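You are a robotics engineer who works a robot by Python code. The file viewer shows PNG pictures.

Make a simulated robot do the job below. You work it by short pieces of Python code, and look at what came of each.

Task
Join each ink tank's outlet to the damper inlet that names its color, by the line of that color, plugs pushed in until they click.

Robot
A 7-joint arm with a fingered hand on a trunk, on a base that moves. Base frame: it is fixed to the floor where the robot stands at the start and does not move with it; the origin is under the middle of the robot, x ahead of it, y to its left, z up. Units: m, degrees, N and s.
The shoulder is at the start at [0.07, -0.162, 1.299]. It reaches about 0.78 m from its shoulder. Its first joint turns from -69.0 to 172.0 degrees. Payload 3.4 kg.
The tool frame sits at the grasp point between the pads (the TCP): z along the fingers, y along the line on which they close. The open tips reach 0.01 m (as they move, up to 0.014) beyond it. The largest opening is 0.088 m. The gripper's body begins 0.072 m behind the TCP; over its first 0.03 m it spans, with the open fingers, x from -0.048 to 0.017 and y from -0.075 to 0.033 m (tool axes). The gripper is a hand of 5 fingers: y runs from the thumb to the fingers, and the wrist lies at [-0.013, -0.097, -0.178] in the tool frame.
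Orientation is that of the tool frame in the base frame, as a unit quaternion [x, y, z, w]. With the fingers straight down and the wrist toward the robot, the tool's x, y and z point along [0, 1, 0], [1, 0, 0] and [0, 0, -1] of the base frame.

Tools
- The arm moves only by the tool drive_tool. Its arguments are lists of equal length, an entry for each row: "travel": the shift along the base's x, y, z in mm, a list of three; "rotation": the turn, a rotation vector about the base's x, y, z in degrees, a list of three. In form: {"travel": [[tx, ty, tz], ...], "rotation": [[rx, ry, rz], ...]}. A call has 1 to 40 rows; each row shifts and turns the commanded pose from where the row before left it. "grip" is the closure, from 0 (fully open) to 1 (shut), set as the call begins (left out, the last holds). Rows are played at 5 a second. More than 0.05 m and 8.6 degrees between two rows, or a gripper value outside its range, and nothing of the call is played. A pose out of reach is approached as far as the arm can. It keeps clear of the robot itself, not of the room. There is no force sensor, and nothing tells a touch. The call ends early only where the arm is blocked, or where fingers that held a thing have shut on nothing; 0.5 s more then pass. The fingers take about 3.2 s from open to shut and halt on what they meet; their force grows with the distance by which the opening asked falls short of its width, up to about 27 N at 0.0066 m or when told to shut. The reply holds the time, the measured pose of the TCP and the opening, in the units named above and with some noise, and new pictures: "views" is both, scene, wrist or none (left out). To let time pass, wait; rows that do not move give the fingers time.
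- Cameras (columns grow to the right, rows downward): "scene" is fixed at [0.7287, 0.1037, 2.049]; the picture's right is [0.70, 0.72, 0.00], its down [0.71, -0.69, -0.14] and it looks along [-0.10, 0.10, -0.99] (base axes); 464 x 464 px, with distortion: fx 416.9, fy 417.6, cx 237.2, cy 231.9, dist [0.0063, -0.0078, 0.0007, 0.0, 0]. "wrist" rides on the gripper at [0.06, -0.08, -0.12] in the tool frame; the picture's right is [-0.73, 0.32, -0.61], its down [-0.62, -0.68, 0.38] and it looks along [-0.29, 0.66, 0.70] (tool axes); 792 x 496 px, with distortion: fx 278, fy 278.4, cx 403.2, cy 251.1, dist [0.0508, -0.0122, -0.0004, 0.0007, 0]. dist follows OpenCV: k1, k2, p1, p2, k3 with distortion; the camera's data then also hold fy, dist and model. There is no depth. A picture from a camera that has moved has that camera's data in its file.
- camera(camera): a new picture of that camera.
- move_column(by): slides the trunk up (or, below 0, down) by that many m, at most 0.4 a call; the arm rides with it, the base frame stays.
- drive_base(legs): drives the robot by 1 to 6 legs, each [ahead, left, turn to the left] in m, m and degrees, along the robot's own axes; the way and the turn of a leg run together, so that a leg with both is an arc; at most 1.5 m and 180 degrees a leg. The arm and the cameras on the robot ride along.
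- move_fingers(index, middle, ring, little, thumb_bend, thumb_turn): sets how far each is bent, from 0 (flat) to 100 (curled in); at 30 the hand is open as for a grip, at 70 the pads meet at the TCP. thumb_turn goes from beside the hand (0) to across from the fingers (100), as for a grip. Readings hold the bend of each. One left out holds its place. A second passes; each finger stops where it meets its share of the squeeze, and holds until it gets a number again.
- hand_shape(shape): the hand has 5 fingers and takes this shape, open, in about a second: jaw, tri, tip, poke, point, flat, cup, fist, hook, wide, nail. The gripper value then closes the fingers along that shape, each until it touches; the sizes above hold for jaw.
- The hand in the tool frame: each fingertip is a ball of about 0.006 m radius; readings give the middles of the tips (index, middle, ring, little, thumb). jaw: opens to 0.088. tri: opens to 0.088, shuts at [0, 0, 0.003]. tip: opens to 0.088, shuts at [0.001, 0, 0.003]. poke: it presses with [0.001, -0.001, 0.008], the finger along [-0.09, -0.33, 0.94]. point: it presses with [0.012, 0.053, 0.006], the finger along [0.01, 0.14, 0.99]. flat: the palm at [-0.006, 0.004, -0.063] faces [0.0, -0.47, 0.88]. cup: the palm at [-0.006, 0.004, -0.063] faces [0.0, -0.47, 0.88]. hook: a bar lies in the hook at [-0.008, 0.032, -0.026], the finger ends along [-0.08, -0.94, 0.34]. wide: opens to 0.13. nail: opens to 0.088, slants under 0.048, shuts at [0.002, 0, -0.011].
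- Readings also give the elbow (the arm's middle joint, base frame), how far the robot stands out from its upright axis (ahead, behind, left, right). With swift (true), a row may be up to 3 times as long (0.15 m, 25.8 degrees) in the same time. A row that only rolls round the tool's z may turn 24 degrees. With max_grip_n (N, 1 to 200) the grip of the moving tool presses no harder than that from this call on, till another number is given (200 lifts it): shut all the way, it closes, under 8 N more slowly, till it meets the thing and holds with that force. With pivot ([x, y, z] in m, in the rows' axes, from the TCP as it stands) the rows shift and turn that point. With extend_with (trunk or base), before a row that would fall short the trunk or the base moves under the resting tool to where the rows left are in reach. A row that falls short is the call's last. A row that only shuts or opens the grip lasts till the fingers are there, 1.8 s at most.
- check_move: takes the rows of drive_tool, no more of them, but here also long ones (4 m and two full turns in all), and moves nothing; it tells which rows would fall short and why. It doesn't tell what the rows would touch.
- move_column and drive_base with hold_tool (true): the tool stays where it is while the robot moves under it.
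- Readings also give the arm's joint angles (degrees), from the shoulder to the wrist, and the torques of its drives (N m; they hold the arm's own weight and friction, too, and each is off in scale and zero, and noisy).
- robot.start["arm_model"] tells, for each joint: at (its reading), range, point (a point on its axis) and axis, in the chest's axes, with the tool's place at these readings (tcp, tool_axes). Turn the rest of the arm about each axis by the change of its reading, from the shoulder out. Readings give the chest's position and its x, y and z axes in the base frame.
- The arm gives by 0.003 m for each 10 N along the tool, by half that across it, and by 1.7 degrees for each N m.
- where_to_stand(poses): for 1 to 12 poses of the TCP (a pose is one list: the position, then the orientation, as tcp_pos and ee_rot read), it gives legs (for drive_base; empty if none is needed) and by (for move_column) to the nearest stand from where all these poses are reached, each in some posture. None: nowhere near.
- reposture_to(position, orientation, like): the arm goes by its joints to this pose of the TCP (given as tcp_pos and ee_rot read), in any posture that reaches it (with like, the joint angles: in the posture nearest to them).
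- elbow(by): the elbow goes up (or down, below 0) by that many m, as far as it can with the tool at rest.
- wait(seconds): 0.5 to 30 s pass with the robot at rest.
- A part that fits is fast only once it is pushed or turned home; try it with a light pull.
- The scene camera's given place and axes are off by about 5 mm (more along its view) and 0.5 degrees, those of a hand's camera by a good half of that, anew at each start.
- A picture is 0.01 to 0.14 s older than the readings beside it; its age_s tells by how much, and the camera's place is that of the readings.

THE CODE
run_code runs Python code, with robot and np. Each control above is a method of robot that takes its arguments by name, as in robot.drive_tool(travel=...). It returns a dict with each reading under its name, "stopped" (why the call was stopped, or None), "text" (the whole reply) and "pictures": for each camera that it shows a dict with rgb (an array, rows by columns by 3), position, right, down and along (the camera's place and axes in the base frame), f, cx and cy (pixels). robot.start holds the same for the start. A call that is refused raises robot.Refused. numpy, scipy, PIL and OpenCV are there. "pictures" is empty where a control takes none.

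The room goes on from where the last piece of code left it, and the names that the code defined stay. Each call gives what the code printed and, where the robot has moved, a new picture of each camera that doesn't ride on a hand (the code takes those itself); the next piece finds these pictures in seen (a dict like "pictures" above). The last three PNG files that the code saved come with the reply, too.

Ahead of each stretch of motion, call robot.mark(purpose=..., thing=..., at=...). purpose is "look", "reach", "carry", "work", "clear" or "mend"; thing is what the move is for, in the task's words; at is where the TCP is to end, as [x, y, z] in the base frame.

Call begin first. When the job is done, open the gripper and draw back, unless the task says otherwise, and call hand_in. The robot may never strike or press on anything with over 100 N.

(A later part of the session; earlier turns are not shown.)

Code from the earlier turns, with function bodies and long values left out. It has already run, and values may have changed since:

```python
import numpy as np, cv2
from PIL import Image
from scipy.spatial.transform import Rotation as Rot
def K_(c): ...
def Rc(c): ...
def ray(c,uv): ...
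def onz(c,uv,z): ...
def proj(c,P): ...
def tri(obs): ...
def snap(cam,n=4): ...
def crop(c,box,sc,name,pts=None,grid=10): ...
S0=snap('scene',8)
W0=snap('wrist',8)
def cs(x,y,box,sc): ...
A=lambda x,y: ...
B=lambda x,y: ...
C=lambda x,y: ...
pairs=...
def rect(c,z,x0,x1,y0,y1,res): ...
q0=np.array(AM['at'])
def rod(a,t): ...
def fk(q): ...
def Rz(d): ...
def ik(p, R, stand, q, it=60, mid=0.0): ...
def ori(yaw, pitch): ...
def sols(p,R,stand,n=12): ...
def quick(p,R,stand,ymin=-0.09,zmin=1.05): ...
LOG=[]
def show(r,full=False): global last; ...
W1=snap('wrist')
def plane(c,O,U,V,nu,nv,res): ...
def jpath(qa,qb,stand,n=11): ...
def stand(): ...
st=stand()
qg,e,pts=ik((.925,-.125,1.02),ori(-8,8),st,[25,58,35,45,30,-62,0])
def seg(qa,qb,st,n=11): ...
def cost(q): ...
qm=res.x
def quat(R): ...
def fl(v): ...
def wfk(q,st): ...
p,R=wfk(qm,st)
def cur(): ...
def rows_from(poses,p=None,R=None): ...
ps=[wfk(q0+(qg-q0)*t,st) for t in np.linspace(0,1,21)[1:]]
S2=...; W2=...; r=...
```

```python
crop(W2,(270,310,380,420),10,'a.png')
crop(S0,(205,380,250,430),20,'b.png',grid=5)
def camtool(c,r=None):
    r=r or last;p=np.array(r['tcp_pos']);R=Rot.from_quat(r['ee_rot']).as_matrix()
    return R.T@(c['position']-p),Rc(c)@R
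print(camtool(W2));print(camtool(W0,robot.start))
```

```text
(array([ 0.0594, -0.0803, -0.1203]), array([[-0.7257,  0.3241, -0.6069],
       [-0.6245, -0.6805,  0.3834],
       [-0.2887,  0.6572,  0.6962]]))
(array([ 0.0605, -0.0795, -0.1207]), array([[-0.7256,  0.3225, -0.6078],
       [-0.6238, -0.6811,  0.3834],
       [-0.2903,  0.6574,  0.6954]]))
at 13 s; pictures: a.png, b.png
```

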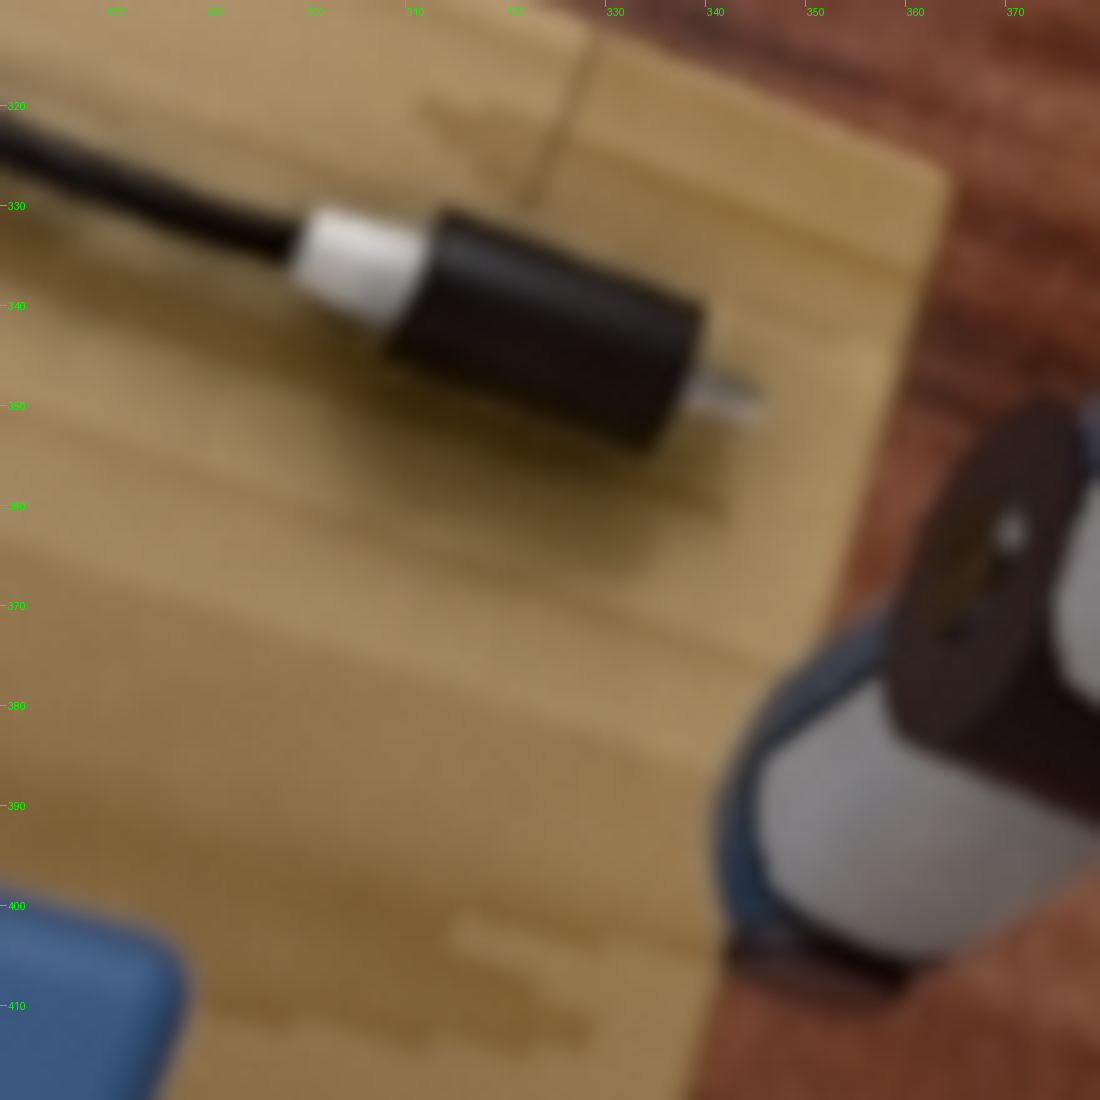

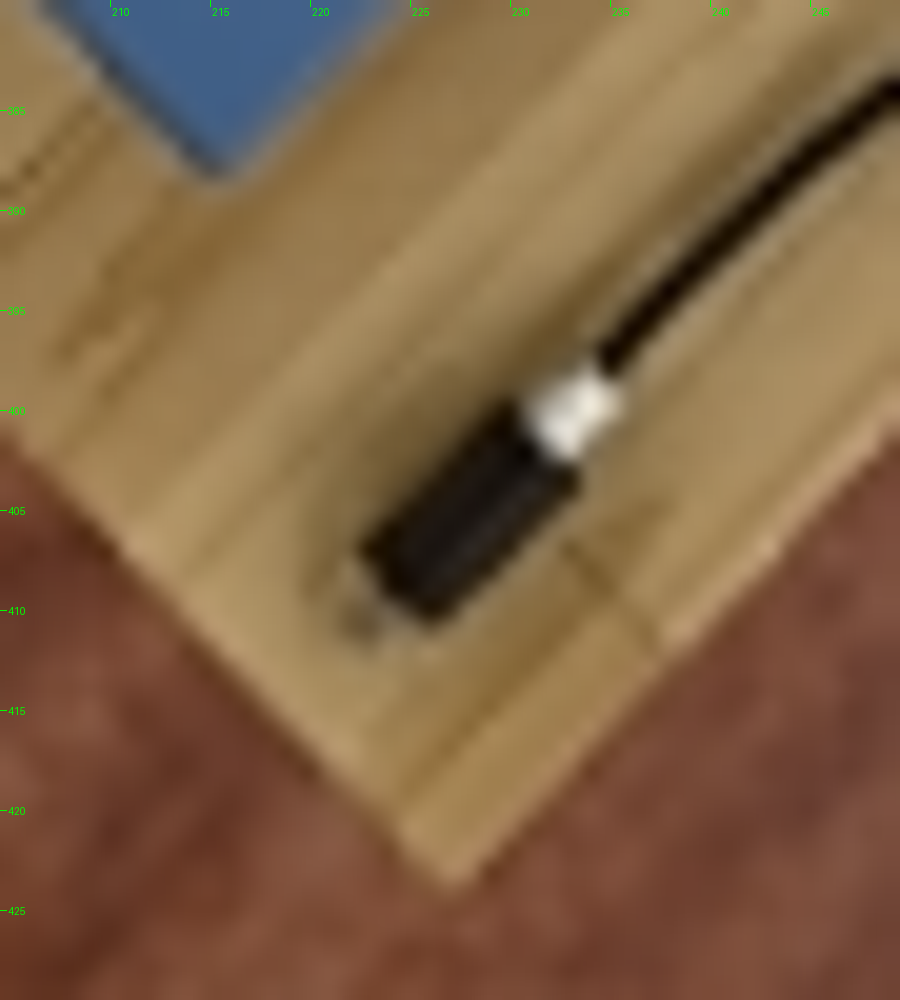

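```python
Aw=lambda x,y: cs(x,y,(270,310),10); Bs=lambda x,y: cs(x,y,(205,380),20)
pairs2={'pK2':(Bs(471,511),Aw(546,333)),'bK2':(Bs(574,413),Aw(360,264)),'c4':(Bs(452,890),Aw(953,175)),'dtop2':(Bs(218,185),Aw(190,962))}
for k,(a_,b_) in pairs2.items(): print(k,*tri([(S0,a_),(W2,b_)]),onz(W2,b_,{'c4':.866,'dtop2':.97}.get(k,.874)))
print(onz(W2,Aw(412,280),.874),onz(W2,Aw(680,385),.874),onz(W2,Aw(762,412),.874))
```

```text
pK2 [ 0.9196 -0.1128  0.9338] [array([ 0.2, -0.2]), array([0.8, 0.2])] [ 0.9383 -0.1235  0.874 ]
bK2 [ 0.9223 -0.0983  0.9228] [array([-0.1,  0.2]), array([-0.9,  0.1])] [ 0.9379 -0.1049  0.874 ]
c4 [ 0.9597 -0.1537  0.8932] [array([ 0.8, -0.4]), array([1.8, 1.6])] [ 0.972  -0.1599  0.866 ]
dtop2 [ 0.8749 -0.1117  0.9114] [array([1.5, 0.5]), array([-0. ,  6.7])] [ 0.8721 -0.1003  0.97  ]
[ 0.9383 -0.1099  0.874 ] [ 0.9385 -0.1375  0.874 ] [ 0.939  -0.1462  0.874 ]
at 13 s; pictures: none, as the robot has not moved
```

```python
W2['r']=last
robot.mark(purpose='reach',thing='right plug of the black line',at=[0.937,-0.123,0.877])
r=robot.drive_tool(travel=[[2,0,-2]]*5,rotation=[[0,0,0.8]]*5,grip=0.5);show(r)
r=robot.move_column(by=-0.09);show(r,True)
def wsnap(name='w.png',n=4):
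    c=snap('wrist',n);c['r']=last
    if name: Image.fromarray(c['rgb']).resize((1584,992),Image.BICUBIC).save(name)
    WS.append(c);return c
WS=[]
W3=wsnap();print(camtool(W3))
u=proj(W3,(.938,-.1235,.874));print(u);crop(W3,(u[0]-60,u[1]-50,u[0]+60,u[1]+50),10,'a.png',pts=u)
```

```text
{'stopped': None, 'time_s': 14.3, 'tcp_pos': [0.9354, -0.1248, 1.0095], 'finger_gap': 0.0436, 'joint angles': [28.9, 58.6, 33.9, 36.7, 32.1, -61.0, -5.7], 'elbow': [0.5797, -0.0978, 1.1788], 'chest position': [0.1445, 0.0575, 1.299]}
time_s: 15.9
tcp_pos: [0.9344, -0.1256, 0.9218]
ee_rot: [0.73, 0.68, 0.051, -0.048]
finger_gap: 0.044
shape: tri
bend: [50.0, 50.0, 95.0, 96.0, 50.0, 100.0]
fingertips: [[0.0067, 0.0285, 0.0019], [-0.0072, 0.028, 0.0027], [-0.0211, -0.006, -0.0471], [-0.0303, -0.0066, -0.051], [0.0002, -0.0279, 0.0019]]
joint angles: [28.2, 58.6, 34.0, 37.5, 32.4, -61.3, -5.2]
joint torques: [6.92, 13.07, 1.9, 4.82, 0.22, 0.59, -0.11]
elbow: [0.5734, -0.0978, 1.0869]
trunk travel left (down, up): [-0.695, 0.245]
robot x, y, heading: [0.143, 0.0601, 49.9]
stands out: [0.409, 0.261, 0.261, 0.781]
chest position: [0.1427, 0.0564, 1.2098]
chest axes: [[0.6457, 0.7636, -0.0001], [-0.7636, 0.6457, 0.0027], [0.0022, -0.0017, 1.0]]
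(array([ 0.0608, -0.0794, -0.1187]), array([[-0.7258,  0.322 , -0.6078],
       [-0.6228, -0.6828,  0.382 ],
       [-0.292 ,  0.6558,  0.6961]]))
[363.1357 321.3298]
at 16 s; pictures: scene, w.png, a.png
```

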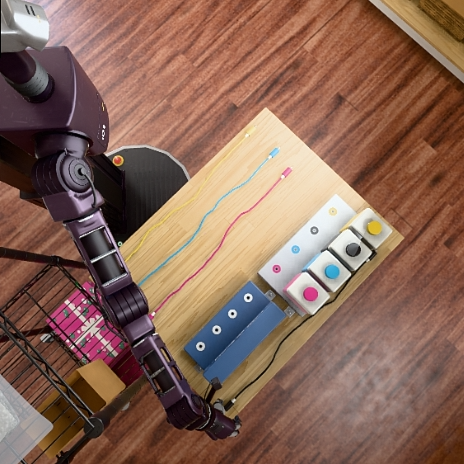

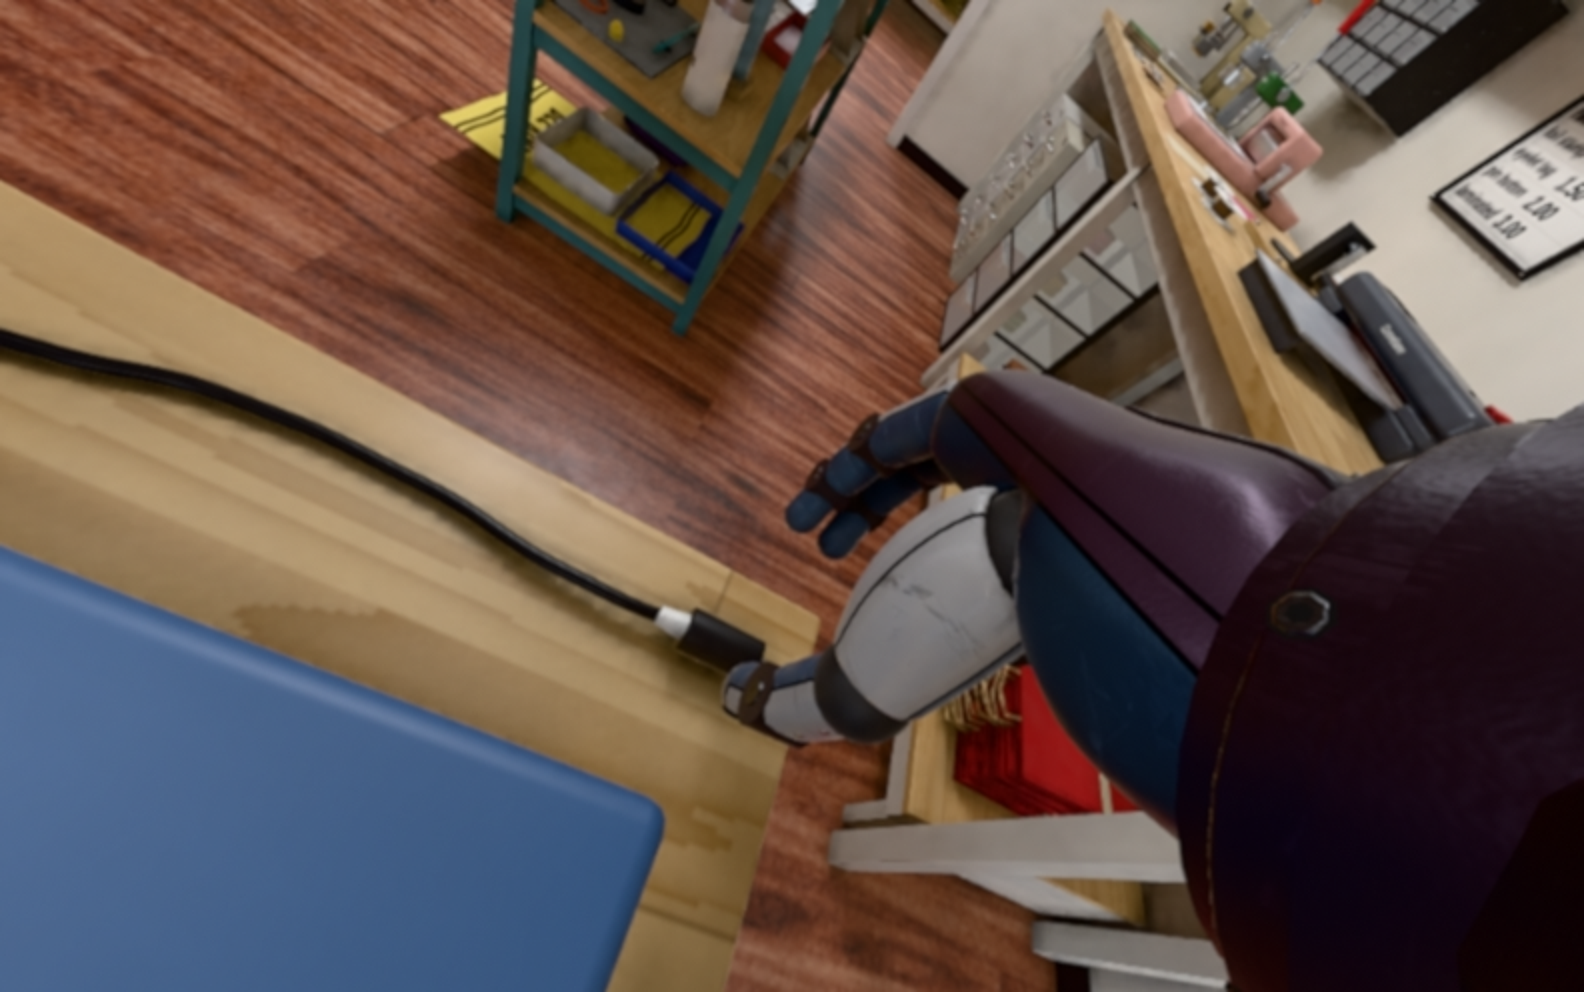

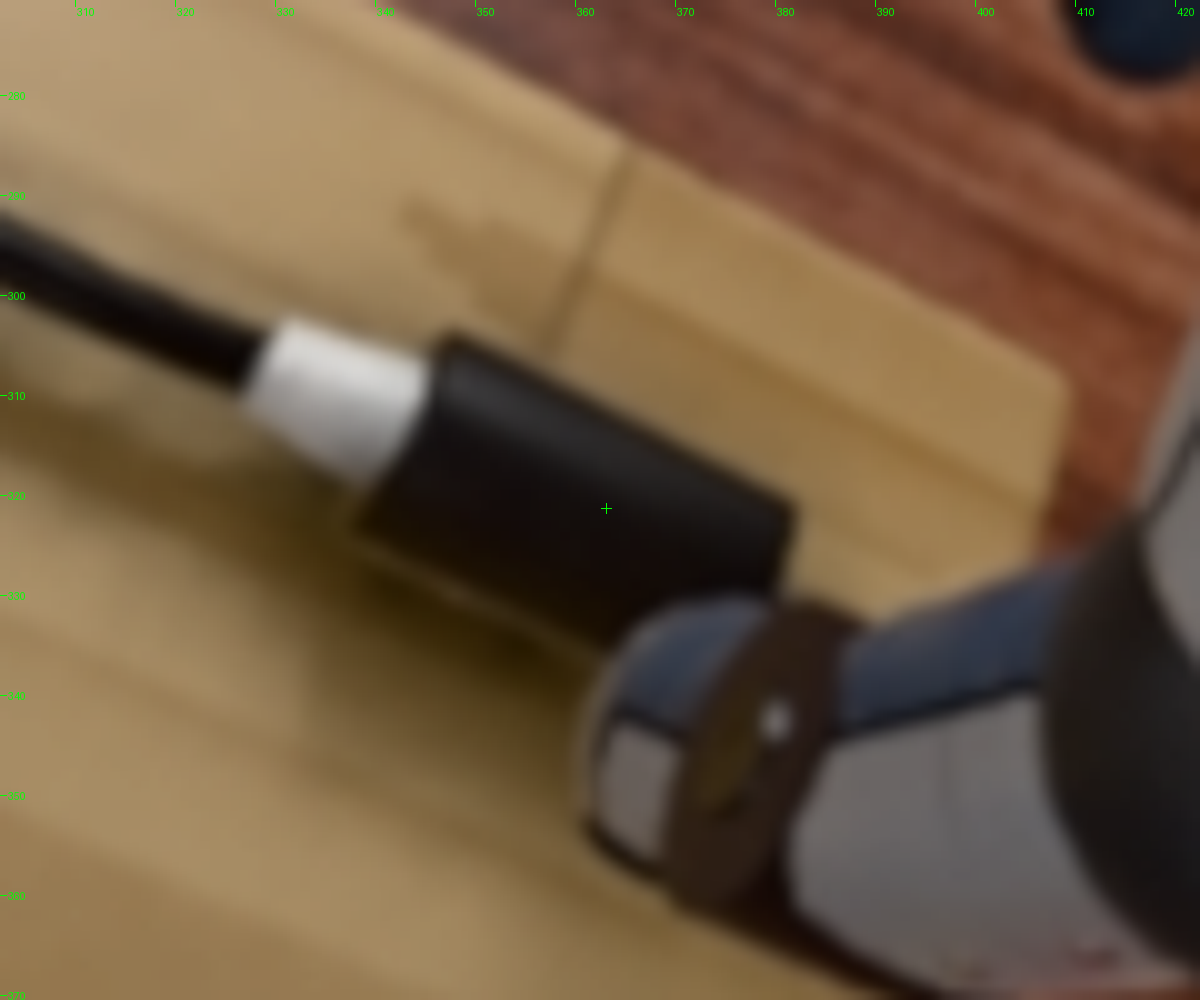

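```python
A3=lambda x,y: cs(x,y,(303,271),10);H=lambda x,y: cs(x,y,(0,0),2)
for k,(a_,b_) in {'boot':(Aw(360,264),A3(340,395)),'c4':(Aw(953,175),A3(1072,378)),'seam':(Aw(595,35),A3(630,145)),'seam2':(Aw(527,205),A3(545,352)),'dtop2':(Aw(190,962),H(664,808)),'plug':(Aw(546,333),A3(575,520))}.items(): print(k,*tri([(W2,a_),(W3,b_)]))
PC=np.array([.06,-.08,-.12]);RC=camtool(W0,robot.start)[1]
def tcam(c):
    d=dict(c);d['position']=PC;d['right'],d['down'],d['along']=RC;return d
def circle(c,P,r,n=24):
    d=np.array(P)-c['position'];d/=np.linalg.norm(d);u=np.cross(d,[0,0,1.]);u/=np.linalg.norm(u);v=np.cross(d,u)
    t=np.linspace(0,2*np.pi,n,endpoint=False);return proj(c,np.array(P)+r*(np.outer(np.cos(t),u)+np.outer(np.sin(t),v)))
crop(W3,(350,230,460,380),8,'a.png',pts=np.vstack([circle(tcam(W3),last['fingertips'][i],.006) for i in (0,1,4)]))
for i in range(3):
    c=robot.camera(camera='wrist')['pictures']['wrist'];print(c['position'],c['along'])
```

```text
boot [ 0.9417 -0.106   0.8618] [array([-0.3, -0.2]), array([0.3, 0.3])]
c4 [ 0.9783 -0.1641  0.8516] [array([-0.2, -0.3]), array([0.2, 0.4])]
seam [ 0.9753 -0.1196  0.8543] [array([-0.3, -0.2]), array([0.3, 0.3])]
seam2 [ 0.9558 -0.12    0.8541] [array([-0.3, -0.2]), array([0.3, 0.3])]
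dtop2 [ 0.8745 -0.1035  0.9502] [array([ 0. , -0.3]), array([-0. ,  0.7])]
plug [ 0.9438 -0.1265  0.8567] [array([-0.2, -0.2]), array([0.2, 0.3])]
[ 0.8584 -0.0765  1.0479] [ 0.6401 -0.2378 -0.7306]
[ 0.8584 -0.0765  1.0479] [ 0.6401 -0.2378 -0.7306]
[ 0.8584 -0.0765  1.0479] [ 0.6401 -0.2378 -0.7306]
at 16 s; pictures: a.png
```

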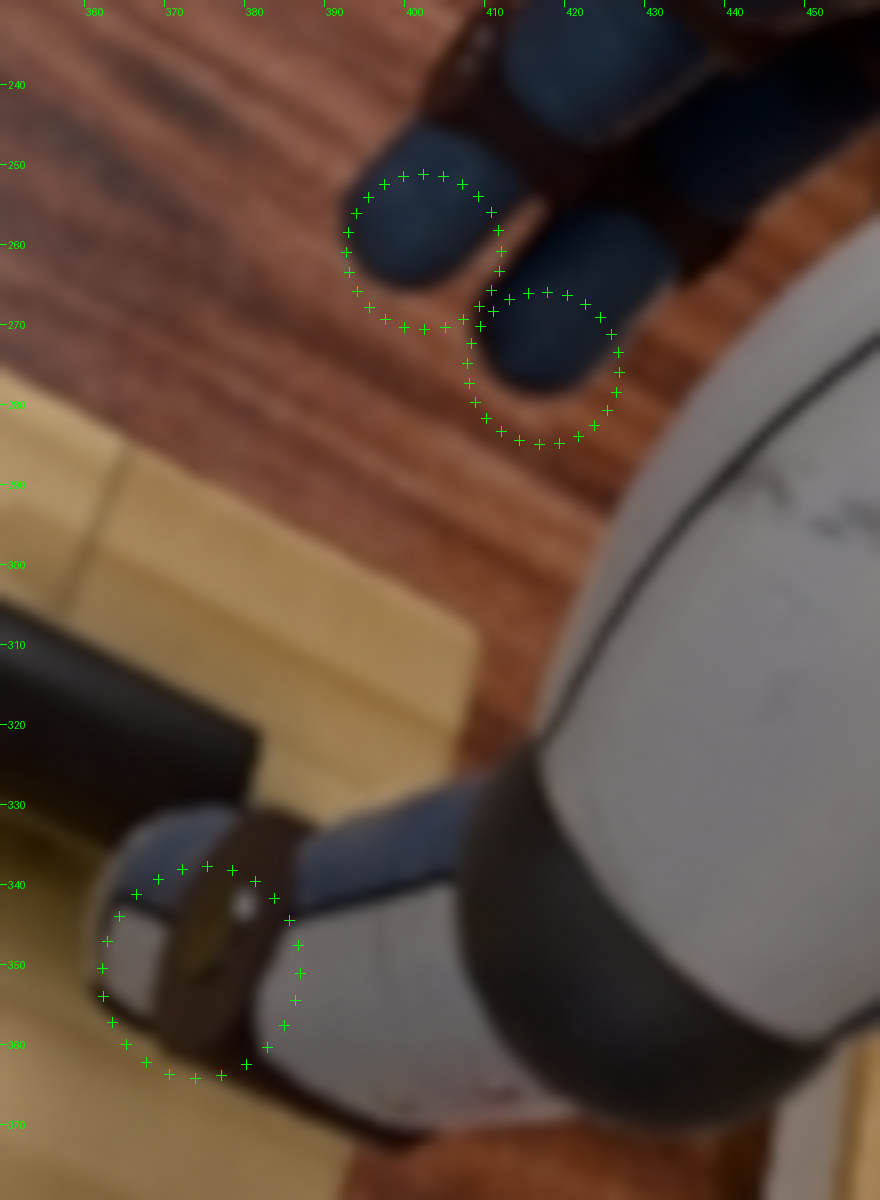

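```python
from scipy.sparse import lil_matrix
W0['r']=robot.start;W1['r']=LOG[0]
V={'S':S0,'W0':W0,'W1':W1,'W2':W2,'W3':W3}
OBS={}
def add(pt,v,uv,s=0.5): OBS.setdefault(pt,{})[v]=(np.array(uv,float),s)
for k,(a_,b_) in pairs.items():
    s_=0.3 if k[0] in 'od' and len(k)==2 else 0.5 if k[0] in 'pb' else 1.0
    add(k,'S',a_,s_);add(k,'W0',b_,s_)
add('d3','S',A(233,749),.3);add('d4','S',A(153,832),.3)
B1=lambda x,y: cs(x,y,(260,230),4)
for k,xy in {'d1':(1042,644),'d2':(1077,745),'d3':(1114,850),'d4':(1154,961),'oM':(982,476),'pY':(498,192),'pC':(615,182),'bY':(510,223),'bC':(624,212)}.items(): add(k,'W1',B1(*xy),.3 if k[0] in 'od' else .8)
add('corner','W1',B1(431,66),1)
for k,(a_,b_) in pairs2.items(): add(k,'S',a_,.5);add(k,'W2',b_,.5 if k!='dtop2' else 2)
add('bK2','W3',A3(340,395));add('c4','W3',A3(1072,378));add('dtop2','W3',H(664,808),3);add('pK2','W3',A3(580,517),1.5)
add('seam','W2',Aw(595,35));add('seam','W3',A3(630,145));add('seam','S',Bs(668,645),.7);add('seam2','W2',Aw(527,205));add('seam2','W3',A3(545,352))
HM=np.full((496,792),255,np.uint8);cv2.fillPoly(HM,[np.array([(330,400),(385,240),(480,175),(680,220),(792,190),(792,496),(590,496),(580,420),(500,340),(360,420)])],0)
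sift=cv2.SIFT_create(contrastThreshold=0.015)
def feats(c):
    if 'ft' not in c: c['ft']=sift.detectAndCompute(cv2.cvtColor(c['rgb'],cv2.COLOR_RGB2GRAY),HM)
    return c['ft']
def match(va,vb,nmax=60):
    (ka,da),(kb,db)=feats(V[va]),feats(V[vb]);out=[]
    for m,n in cv2.BFMatcher().knnMatch(da,db,k=2):
        if m.distance<.7*n.distance:
            ua=np.array(ka[m.queryIdx].pt)-.25;ub=np.array(kb[m.trainIdx].pt)-.25
            P,e=tri([(V[va],ua),(V[vb],ub)]);d=(P-V[va]['position'])@V[va]['along']
            if np.abs(e).max()<3 and .05<d<6: out.append((d,ua,ub,m.queryIdx))
    out.sort(key=lambda t:t[0])
    if len(out)>nmax: out=out[:nmax//2]+[out[i] for i in np.linspace(nmax//2,len(out)-1,nmax//2).astype(int)]
    for d,ua,ub,i in out: k='f%s_%d'%(va,i);add(k,va,ua,.5);add(k,vb,ub,.5)
    return len(out)
print(match('W2','W3',120),match('W0','W2'),match('W0','W1'))
def adj(c,x):
    R=Rc(c);d=dict(c);d['position']=np.array(c['position'])+R.T@x[:3]
    d['right'],d['down'],d['along']=Rot.from_rotvec(x[3:6]).as_matrix()@R;return d
F8=lambda x,y: cs(x,y,(350,230),8)
TIPS=[(last['fingertips'][0],F8(412,216),1.2),(last['fingertips'][1],F8(545,327),1.2)]
def nrm(c,uv): return cv2.undistortPoints(np.array([[uv]],float),K_(c),np.array(c['dist'],float))[0,0]
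PTS={}
def BA(sp=.0005,sr=.0012):
    global XH,XS,VC,PTS,XV
    vs=[v for v in V if v!='S'];ks=[k for k in OBS if len(OBS[k])>1];nv=len(vs);o=12+6*nv
    P=np.array([PTS[k] if k in PTS else tri([(V[v],u[0]) for v,u in OBS[k].items()])[0] for k in ks])
    D={v:[(i,nrm(V[v],OBS[k][v][0]),OBS[k][v][1]) for i,k in enumerate(ks) if v in OBS[k]] for v in V}
    D={v:tuple(np.array(z) for z in zip(*d)) for v,d in D.items() if d}
    def cams(x): return {'S':adj(V['S'],x[6:12]),**{v:adj(V[v],x[:6]+x[12+6*i:18+6*i]) for i,v in enumerate(vs)}}
    sig=np.r_[[.003]*3,[.005]*3,.005,.005,.01,[.009]*3,([sp]*3+[sr]*3)*nv]
    def f(x):
        Pp=x[o:].reshape(-1,3);cc=cams(x);out=[x[:o]/sig]
        ct=adj(tcam(W0),x[:6]);out+=[(proj(ct,p)-u)/s for p,u,s in TIPS]
        for v,(i,n,s) in D.items():
            q=(Pp[i]-cc[v]['position'])@Rc(cc[v]).T;out.append(((q[:,:2]/q[:,2:]-n)*V[v]['f']/s[:,None]).ravel())
        return np.concatenate(out)
    x=np.r_[np.zeros(o),P.ravel()];r0=o+2*len(TIPS);pi=np.concatenate([np.repeat(d[0],2) for d in D.values()])
    for it in range(10):
        e=f(x);J=np.zeros((len(e),len(x)))
        for j in range(o): y=x.copy();y[j]+=1e-6;J[:,j]=(f(y)-e)/1e-6
        for j in range(3): y=x.copy();y[o+j::3]+=1e-6;J[np.arange(r0,len(e)),o+3*pi+j]=((f(y)-e)/1e-6)[r0:]
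        w=np.ones(len(e))
        if it>1: w[r0:]=1/(1+(e[r0:]/2)**2)
        Hs=J.T@(J*w[:,None])+1e-1*np.eye(len(x));x=x-np.linalg.solve(Hs,J.T@(w*e))
    sd=np.sqrt(np.diag(np.linalg.inv(Hs)))
    XH,XS=x[:6],x[6:12];VC=cams(x);PTS=dict(zip(ks,x[o:].reshape(-1,3)));XV=dict(zip(vs,x[12:o].reshape(-1,6)))
    print('rms',np.sqrt(np.mean(e[r0:]**2)),'XH',XH,sd[:6],'XS',XS)
    return dict(zip(ks,sd[o:].reshape(-1,3)))
sd=BA()
for v in XV: print(v,XV[v])
for k in PTS:
    if k[0]!='f': print(k,PTS[k],sd[k])
print(np.array([p for k,p in PTS.items() if k[0]=='f' and abs(p[2]-.86)<.03 and p[0]<1]))
```

```text
120 60 60
rms 0.4337592231086212 XH [ 0.0007  0.0024 -0.004   0.002   0.0026 -0.0056] [0.0006 0.0006 0.0017 0.0017 0.0014 0.002 ] XS [ 0.0011 -0.0011  0.0008  0.0028 -0.0031  0.0007]
W0 [-0.0001 -0.0002 -0.0001  0.0002  0.0008  0.0006]
W1 [-0.0001  0.0002 -0.      0.001  -0.0005 -0.0017]
W2 [ 0.     -0.      0.     -0.0001  0.0001 -0.0002]
W3 [ 0.     -0.     -0.0001 -0.001  -0.0002  0.0009]
oY [0.7597 0.4488 0.9054] [0.0025 0.0014 0.0027]
oK [0.7611 0.3737 0.9055] [0.0023 0.0013 0.0026]
oC [0.7626 0.2989 0.9049] [0.0022 0.0012 0.0025]
oM [0.764  0.224  0.9052] [0.002  0.0011 0.0023]
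d1 [0.7657 0.1143 0.9057] [0.0018 0.0011 0.0022]
d2 [0.7664 0.0536 0.9056] [0.0017 0.0011 0.0021]
pY [0.4228 0.4619 0.8639] [0.0024 0.0019 0.0039]
pC [0.5192 0.4638 0.867 ] [0.0026 0.0018 0.0036]
pM [0.5864 0.448  0.8668] [0.0027 0.0017 0.0035]
bY [0.4255 0.4419 0.8648] [0.0024 0.0018 0.0039]
bC [0.5196 0.4444 0.8668] [0.0026 0.0017 0.0035]
bM [0.5878 0.429  0.8676] [0.0026 0.0017 0.0035]
corner [0.3995 0.5482 0.8536] [0.003  0.0031 0.0053]
corner2 [0.9582 0.5568 0.8578] [0.0044 0.0031 0.0054]
capY [0.8546 0.4514 1.0481] [0.0034 0.0023 0.0036]
capM [0.8585 0.2258 1.0494] [0.0031 0.0021 0.0037]
capC [0.857  0.301  1.0481] [0.0032 0.0021 0.0036]
rack [0.7308 0.4926 0.9007] [0.0037 0.0026 0.0047]
damp [0.7364 0.1495 0.9019] [0.0032 0.0022 0.0046]
damptop [0.8637 0.1527 0.9644] [0.0032 0.0022 0.0043]
d3 [ 0.7677 -0.0063  0.9055] [0.0016 0.0012 0.0022]
d4 [ 0.7694 -0.0664  0.9055] [0.0016 0.0012 0.0022]
pK2 [ 0.9361 -0.1245  0.8675] [0.0025 0.0016 0.0068]
bK2 [ 0.9363 -0.1056  0.8664] [0.002  0.001  0.0044]
c4 [ 0.9712 -0.1622  0.858 ] [0.002  0.0015 0.0035]
dtop2 [ 0.8694 -0.1023  0.9582] [0.002  0.0026 0.0111]
seam [ 0.9689 -0.1188  0.8597] [0.0022 0.0011 0.0039]
seam2 [ 0.9497 -0.1192  0.8596] [0.0023 0.0012 0.0048]
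[[ 0.8855 -0.0231  0.8788]
 [ 0.8959 -0.0209  0.8618]
 [ 0.9358 -0.0971  0.8649]
 [ 0.943  -0.1044  0.8636]
 [ 0.9491 -0.1181  0.865 ]
 [ 0.9576 -0.1198  0.8576]
 [ 0.9612 -0.1164  0.857 ]
 [ 0.9654 -0.1196  0.8576]
 [ 0.5142  0.1688  0.867 ]
 [ 0.542   0.1284  0.8606]
 [ 0.697   0.1623  0.8826]
 [ 0.7414  0.1966  0.884 ]
 [ 0.7344  0.1558  0.8861]
 [ 0.7375  0.1376  0.8747]
 [ 0.7445  0.1721  0.8669]
 [ 0.7445  0.1721  0.8669]
 [ 0.7077  0.0595  0.8598]
 [ 0.7581  0.1834  0.8651]
 [ 0.7376  0.0809  0.8657]
 [ 0.7507  0.0497  0.8757]
 [ 0.7742  0.1546  0.8566]]
at 16 s; pictures: none, as the robot has not moved
```

```python
r=robot.move_column(by=-0.042);show(r)
def drive(poses,**kw):
    r=robot.drive_tool(**rows_from(poses),**kw);show(r);return r
r=drive([((.9363,-.1245,.8715),ori(-2,8))])
r=robot.drive_tool(travel=[[0,0,0]],rotation=[[0,0,0]],grip=1.0,max_grip_n=15);show(r,True)
W4=wsnap();print(camtool(W4));crop(W4,(320,230,460,350),8,'a.png')
```

```text
{'stopped': None, 'time_s': 17.1, 'tcp_pos': [0.9353, -0.1249, 0.8788], 'finger_gap': 0.044, 'joint angles': [28.5, 58.9, 33.1, 36.8, 33.0, -60.8, -5.2], 'elbow': [0.5766, -0.0985, 1.0528], 'chest position': [0.1446, 0.0577, 1.1671]}
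{'stopped': None, 'time_s': 17.9, 'tcp_pos': [0.9355, -0.1245, 0.8724], 'finger_gap': 0.044, 'joint angles': [31.3, 59.3, 32.0, 32.1, 34.3, -58.8, -10.0], 'elbow': [0.5822, -0.0921, 1.0588], 'chest position': [0.1448, 0.0577, 1.1671]}
time_s: 20.3
tcp_pos: [0.9351, -0.1244, 0.8724]
ee_rot: [0.719, 0.692, 0.048, -0.05]
finger_gap: 0.0109
shape: tri
bend: [66.0, 66.0, 98.0, 99.0, 63.0, 100.0]
fingertips: [[0.0084, 0.0099, 0.0043], [-0.0066, 0.0115, 0.0031], [-0.0207, -0.006, -0.0498], [-0.0293, -0.0071, -0.055], [0.0009, -0.012, 0.0021]]
joint angles: [31.1, 59.3, 32.1, 32.3, 34.3, -58.9, -9.9]
joint torques: [6.92, 13.28, 1.52, 4.69, 0.19, 0.4, -0.09]
elbow: [0.5794, -0.0956, 1.0558]
joints allow a turn about the tool's z of: [50.0, -10.0]
trunk travel left (down, up): [-0.653, 0.287]
robot x, y, heading: [0.143, 0.0601, 49.9]
stands out: [0.404, 0.261, 0.261, 0.778]
chest position: [0.1447, 0.0576, 1.1671]
chest axes: [[0.6457, 0.7636, -0.0001], [-0.7636, 0.6457, 0.0028], [0.0022, -0.0018, 1.0]]
(array([ 0.0593, -0.0788, -0.1192]), array([[-0.7268,  0.3221, -0.6067],
       [-0.6237, -0.6794,  0.3865],
       [-0.2876,  0.6593,  0.6947]]))
at 20 s; pictures: scene, w.png, a.png
```

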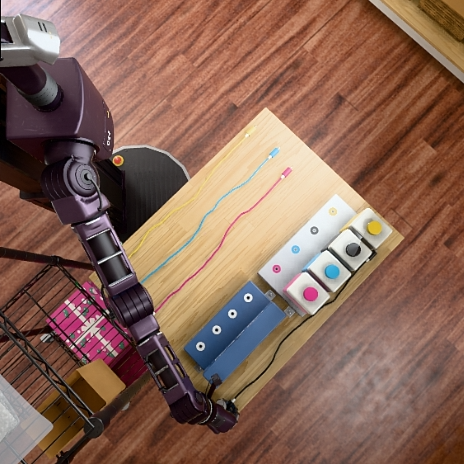

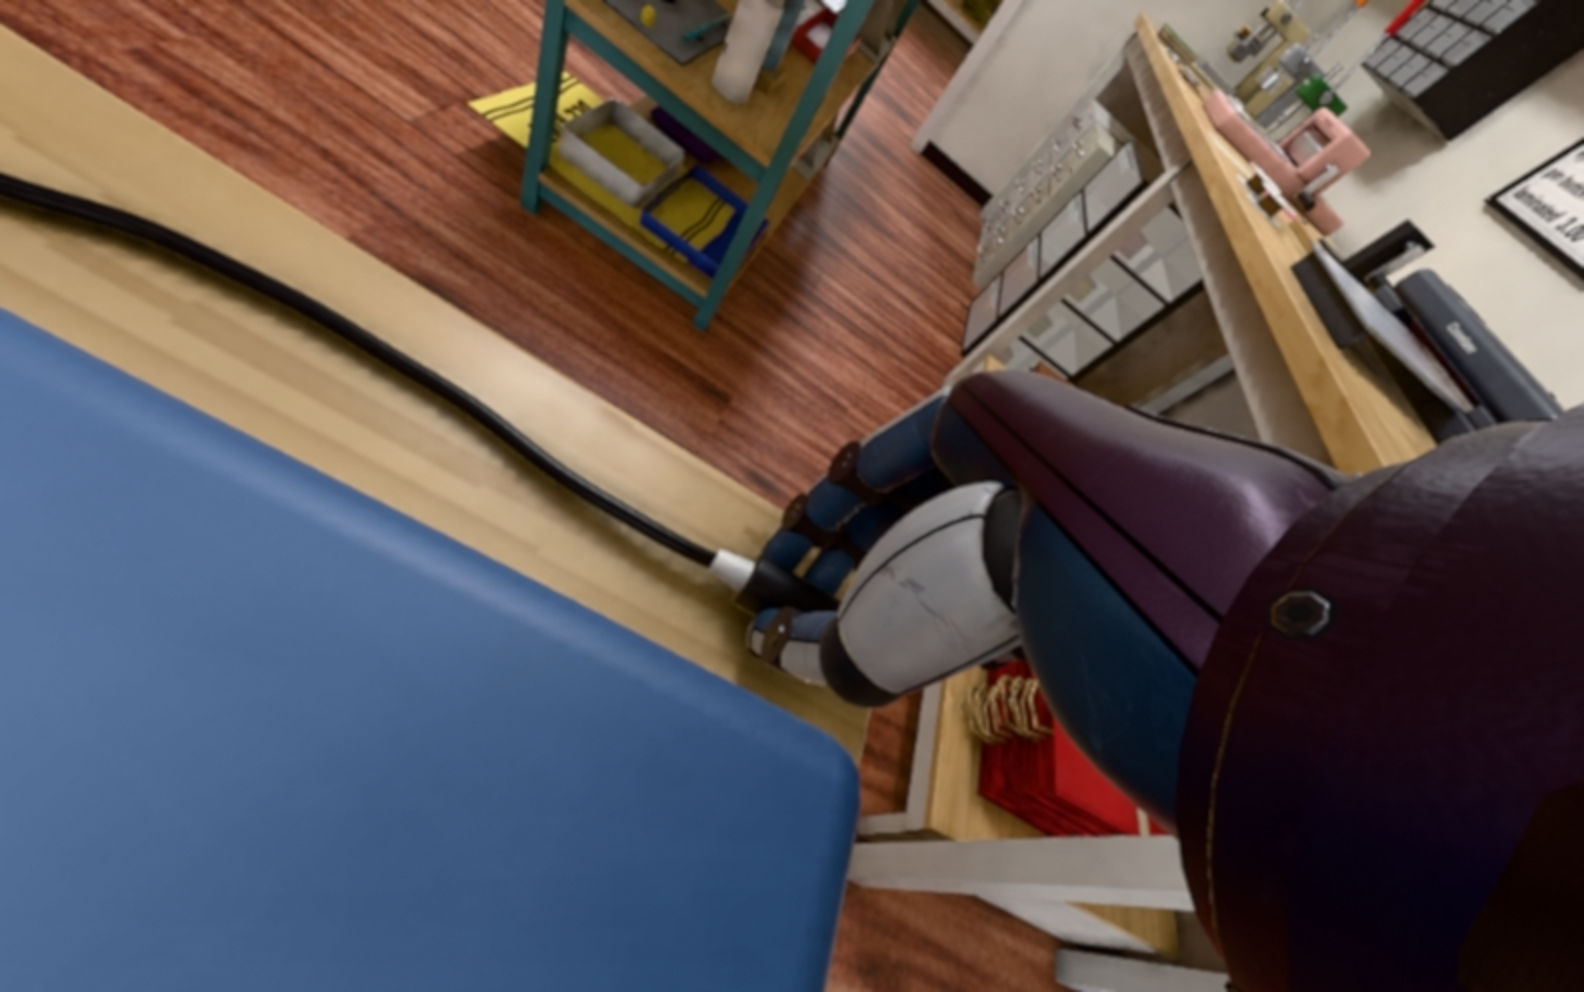

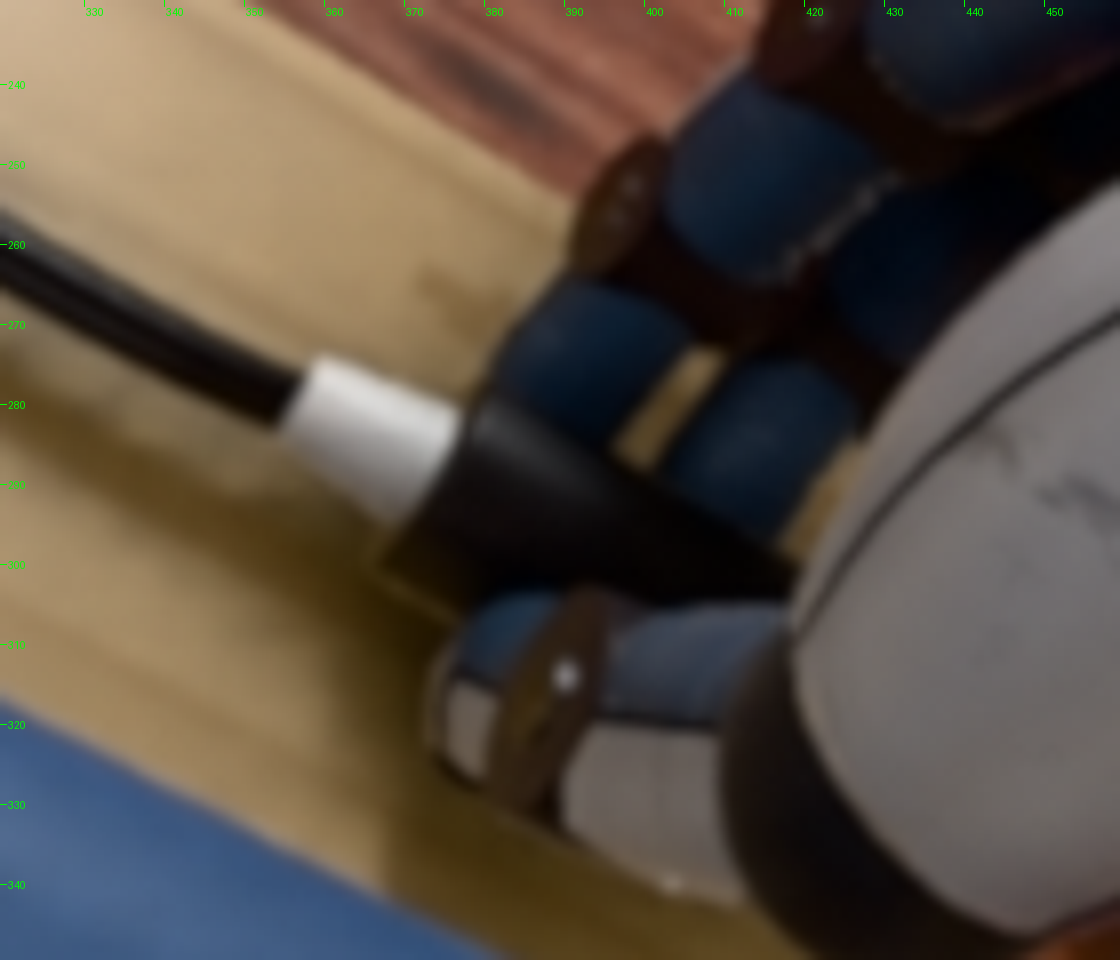

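```python
from scipy.interpolate import PchipInterpolator
def path(way,v=0.035,w=7.0,ease=True):
    # way: list of (x,y,z,yaw,pitch); smooth rows through them
    way=np.array(way,float)
    def dist(a,b): return max(np.linalg.norm(a[:3]-b[:3])/v,np.degrees(Rot.from_matrix(ori(*a[3:])@ori(*b[3:]).T).magnitude())/w,1e-6)
    s=np.r_[0,np.cumsum([dist(a,b) for a,b in zip(way,way[1:])])]
    D=PchipInterpolator(s,way)(np.linspace(0,s[-1],200));S=np.r_[0,np.cumsum([dist(a,b) for a,b in zip(D,D[1:])])]
    n=1
    while True:
        sp=np.minimum(1,np.minimum(np.arange(1,n+1),np.arange(n,0,-1))/(3. if ease else 1))
        if sp.sum()>=S[-1]: break
        n+=1
    u=np.cumsum(sp)/sp.sum()*S[-1]
    X=np.array([np.interp(u,S,D[:,i]) for i in range(5)]).T
    return [(x[:3],ori(*x[3:])) for x in X]
def here():
    p,R=cur();yaw=np.degrees(np.arctan2(R[1,1],R[0,1]))
    if yaw<-90: yaw+=360
    return (*p,yaw,np.degrees(np.arctan2(R[2,0],-R[2,2])))
robot.mark(purpose='carry',thing='black line, out from behind the tanks',at=[0.665,-0.06,0.874])
r=robot.move_column(by=0.15);show(r)
ps=path([here(),(.93,-.03,1.15,12,-20),(.93,.04,1.32,28,-52),(.92,.07,1.48,40,-75),(.90,.07,1.6,45,-82)],v=.03)
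print(len(ps));c=robot.check_move(**rows_from(ps));print(c['text'])
if 'every row is in reach' in c['text'] and r['finger_gap']>.008: r=drive(ps)
W5=wsnap();S2=snap('scene');crop(S2,(120,150,440,464),4,'a.png')
```

```text
{'stopped': None, 'time_s': 22.9, 'tcp_pos': [0.9369, -0.124, 1.02], 'finger_gap': 0.0103, 'joint angles': [31.1, 59.0, 32.7, 32.4, 33.7, -58.9, -10.0], 'elbow': [0.5829, -0.0942, 1.2032], 'chest position': [0.1455, 0.0561, 1.3167]}
24
every row is in reach
fingertips at the last pose, as now bent (base frame): [[0.907, 0.075, 1.594], [0.909, 0.075, 1.608], [0.859, 0.103, 1.63], [0.856, 0.104, 1.64], [0.89, 0.059, 1.6]]
{'stopped': None, 'time_s': 28.1, 'tcp_pos': [0.8986, 0.0703, 1.6004], 'finger_gap': 0.0103, 'joint angles': [141.0, 52.5, -105.4, 60.7, 34.8, -75.3, -36.5], 'elbow': [0.5729, -0.0387, 1.475], 'chest position': [0.1438, 0.0569, 1.3168]}
at 32 s; pictures: scene, w.png, a.png
```

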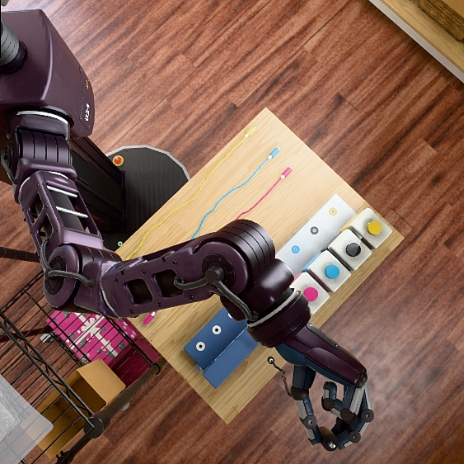

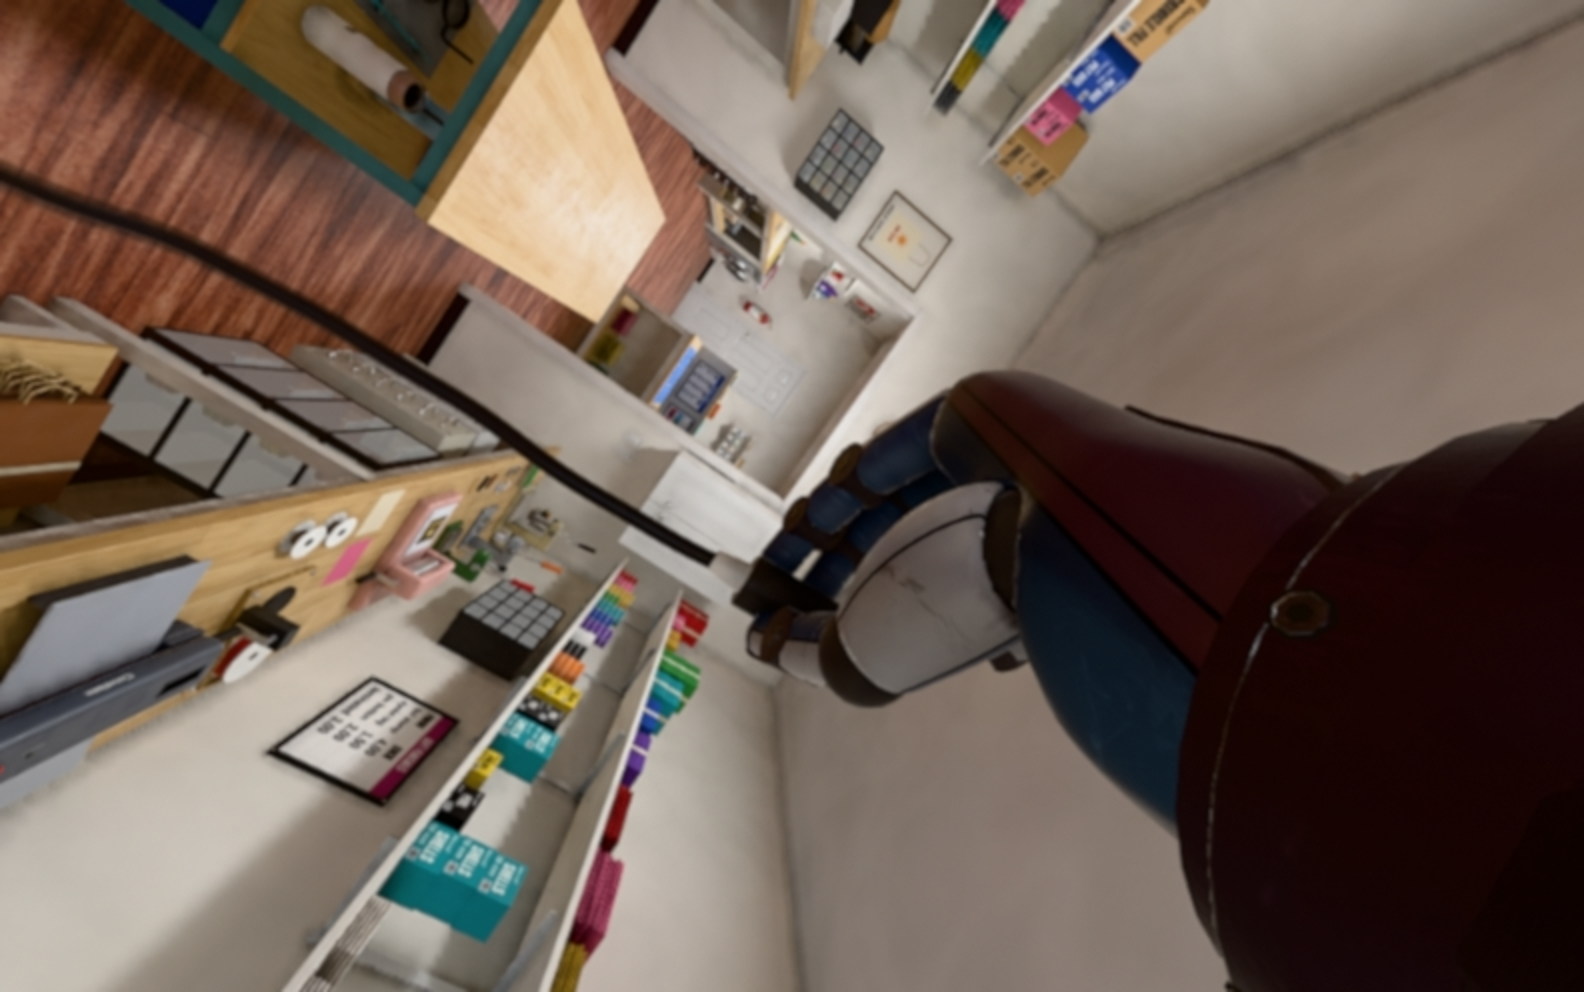

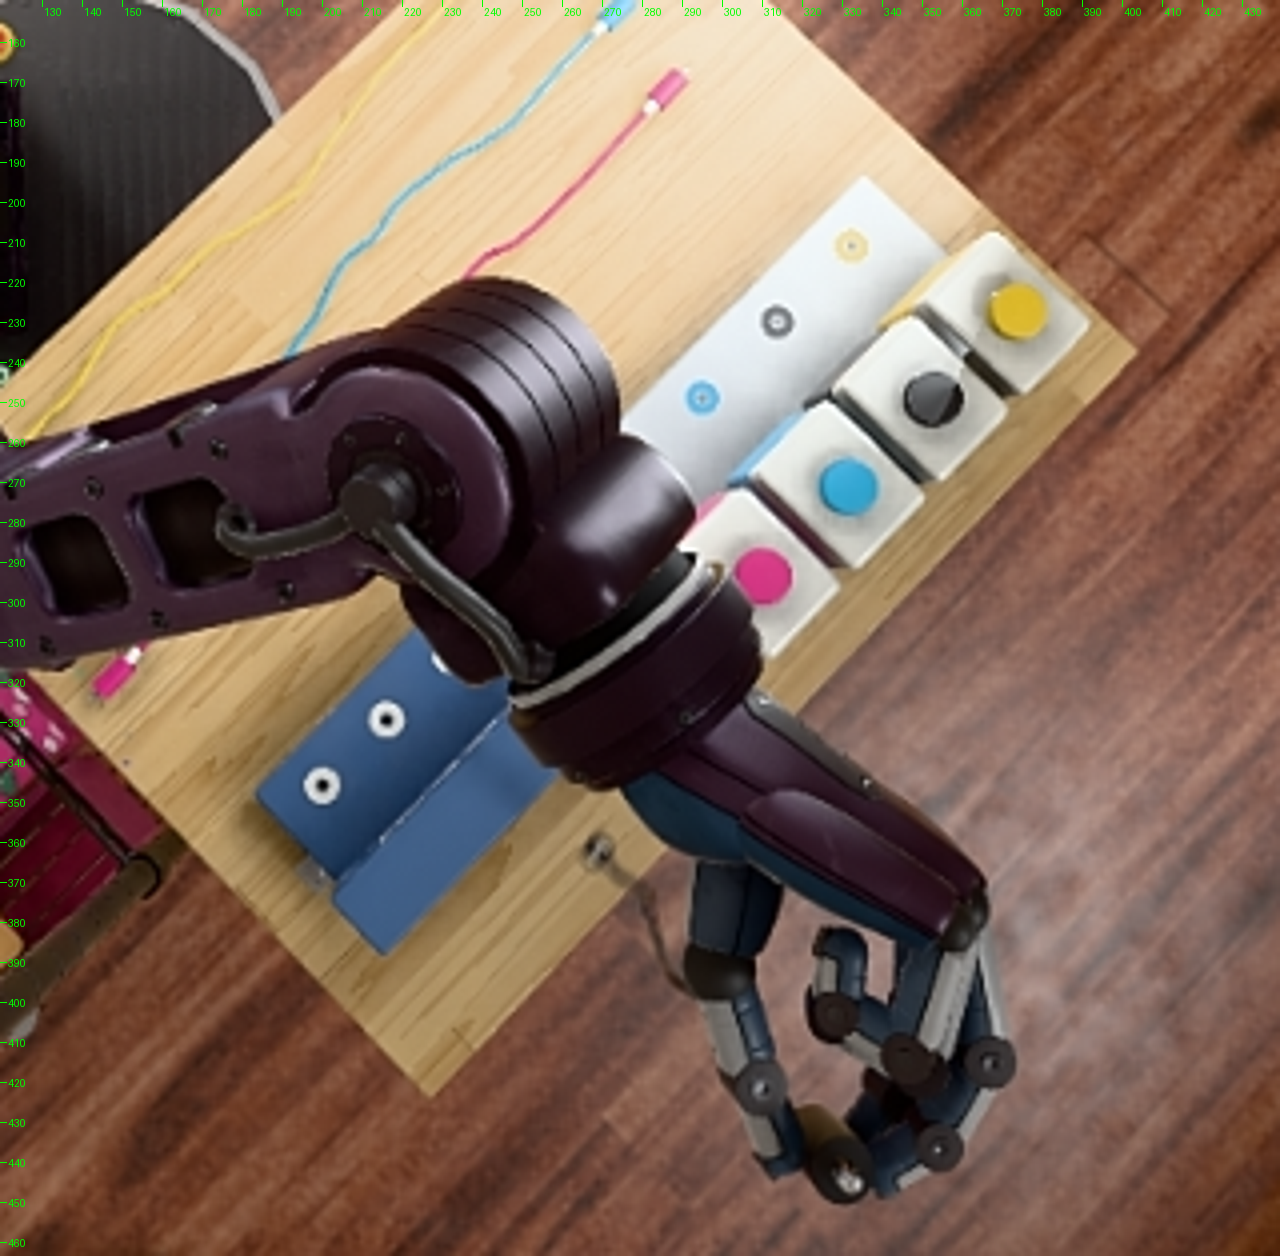

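```python
PS={'pK':((.665,.46,.872),ori(0,20)),'pM':((.586,.445,.872),ori(0,20)),'pY':((.423,.458,.872),ori(0,20)),'oY':((.76,.449,.925),ori(70,-70)),'oM':((.764,.224,.925),ori(70,-70)),'d1':((.766,.114,.925),ori(60,-70)),'d4':((.769,-.066,.925),ori(55,-70)),'pK2r':((.665,-.09,.872),ori(180,20)),'pM2r':((.617,-.125,.872),ori(180,20)),'pY2r':((.454,-.112,.872),ori(180,20))}
print(list(PS))
for y in (0.17,0.2,0.23):
  for h in (35,50):
    for z in (1.24,1.28,1.317):
        print(y,h,z,[round(float(quick(p,R,(.143,y,h,z),ymin=-.11)[0]),2 if quick(p,R,(.143,y,h,z))[0]>180 else None) for p,R in PS.values()])
```

```text
['pK', 'pM', 'pY', 'oY', 'oM', 'd1', 'd4', 'pK2r', 'pM2r', 'pY2r']
0.17 35 1.24 [26, 38, 44, 55, 58, 66, 72, 71, 61, 35]
0.17 35 1.28 [27, 39, 45, 54, 50, 48, 70, 72, 61, 34]
0.17 35 1.317 [26, 38, 45, 31, 39, 36, 11, 75, 62, 34]
0.17 50 1.24 [34, 46, 50, 64, 55, 50, 67, 68, 59, 37]
0.17 50 1.28 [35, 47, 50, 62, 46, 41, 13, 68, 59, 37]
0.17 50 1.317 [35, 47, 50, 47, 35, 29, 6, 70, 60, 37]
0.2 35 1.24 [30, 42, 48, 59, 54, 50, 66, 72, 62, 37]
0.2 35 1.28 [30, 43, 49, 56, 46, 42, 14, 73, 62, 37]
0.2 35 1.317 [30, 43, 49, 33, 34, 30, 7, 77, 63, 37]
0.2 50 1.24 [38, 51, 54, 68, 49, 43, 14, 69, 61, 39]
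0.2 50 1.28 [39, 52, 55, 64, 41, 35, 8, 70, 61, 38]
0.2 50 1.317 [39, 52, 55, 51, 29, 23, 2, 73, 62, 39]
0.23 35 1.24 [34, 47, 53, 63, 49, 44, 57, 73, 64, 39]
0.23 35 1.28 [35, 48, 54, 58, 41, 36, 9, 75, 64, 39]
0.23 35 1.317 [34, 48, 54, 43, 29, 25, 3, 180.57, 66, 39]
0.23 50 1.24 [42, 56, 60, 72, 44, 37, 8, 71, 63, 41]
0.23 50 1.28 [43, 57, 60, 63, 35, 28, 3, 73, 63, 40]
0.23 50 1.317 [43, 57, 60, 52, 23, 18, 3, 180.57, 65, 40]
at 32 s; pictures: none, as the robot has not moved
```

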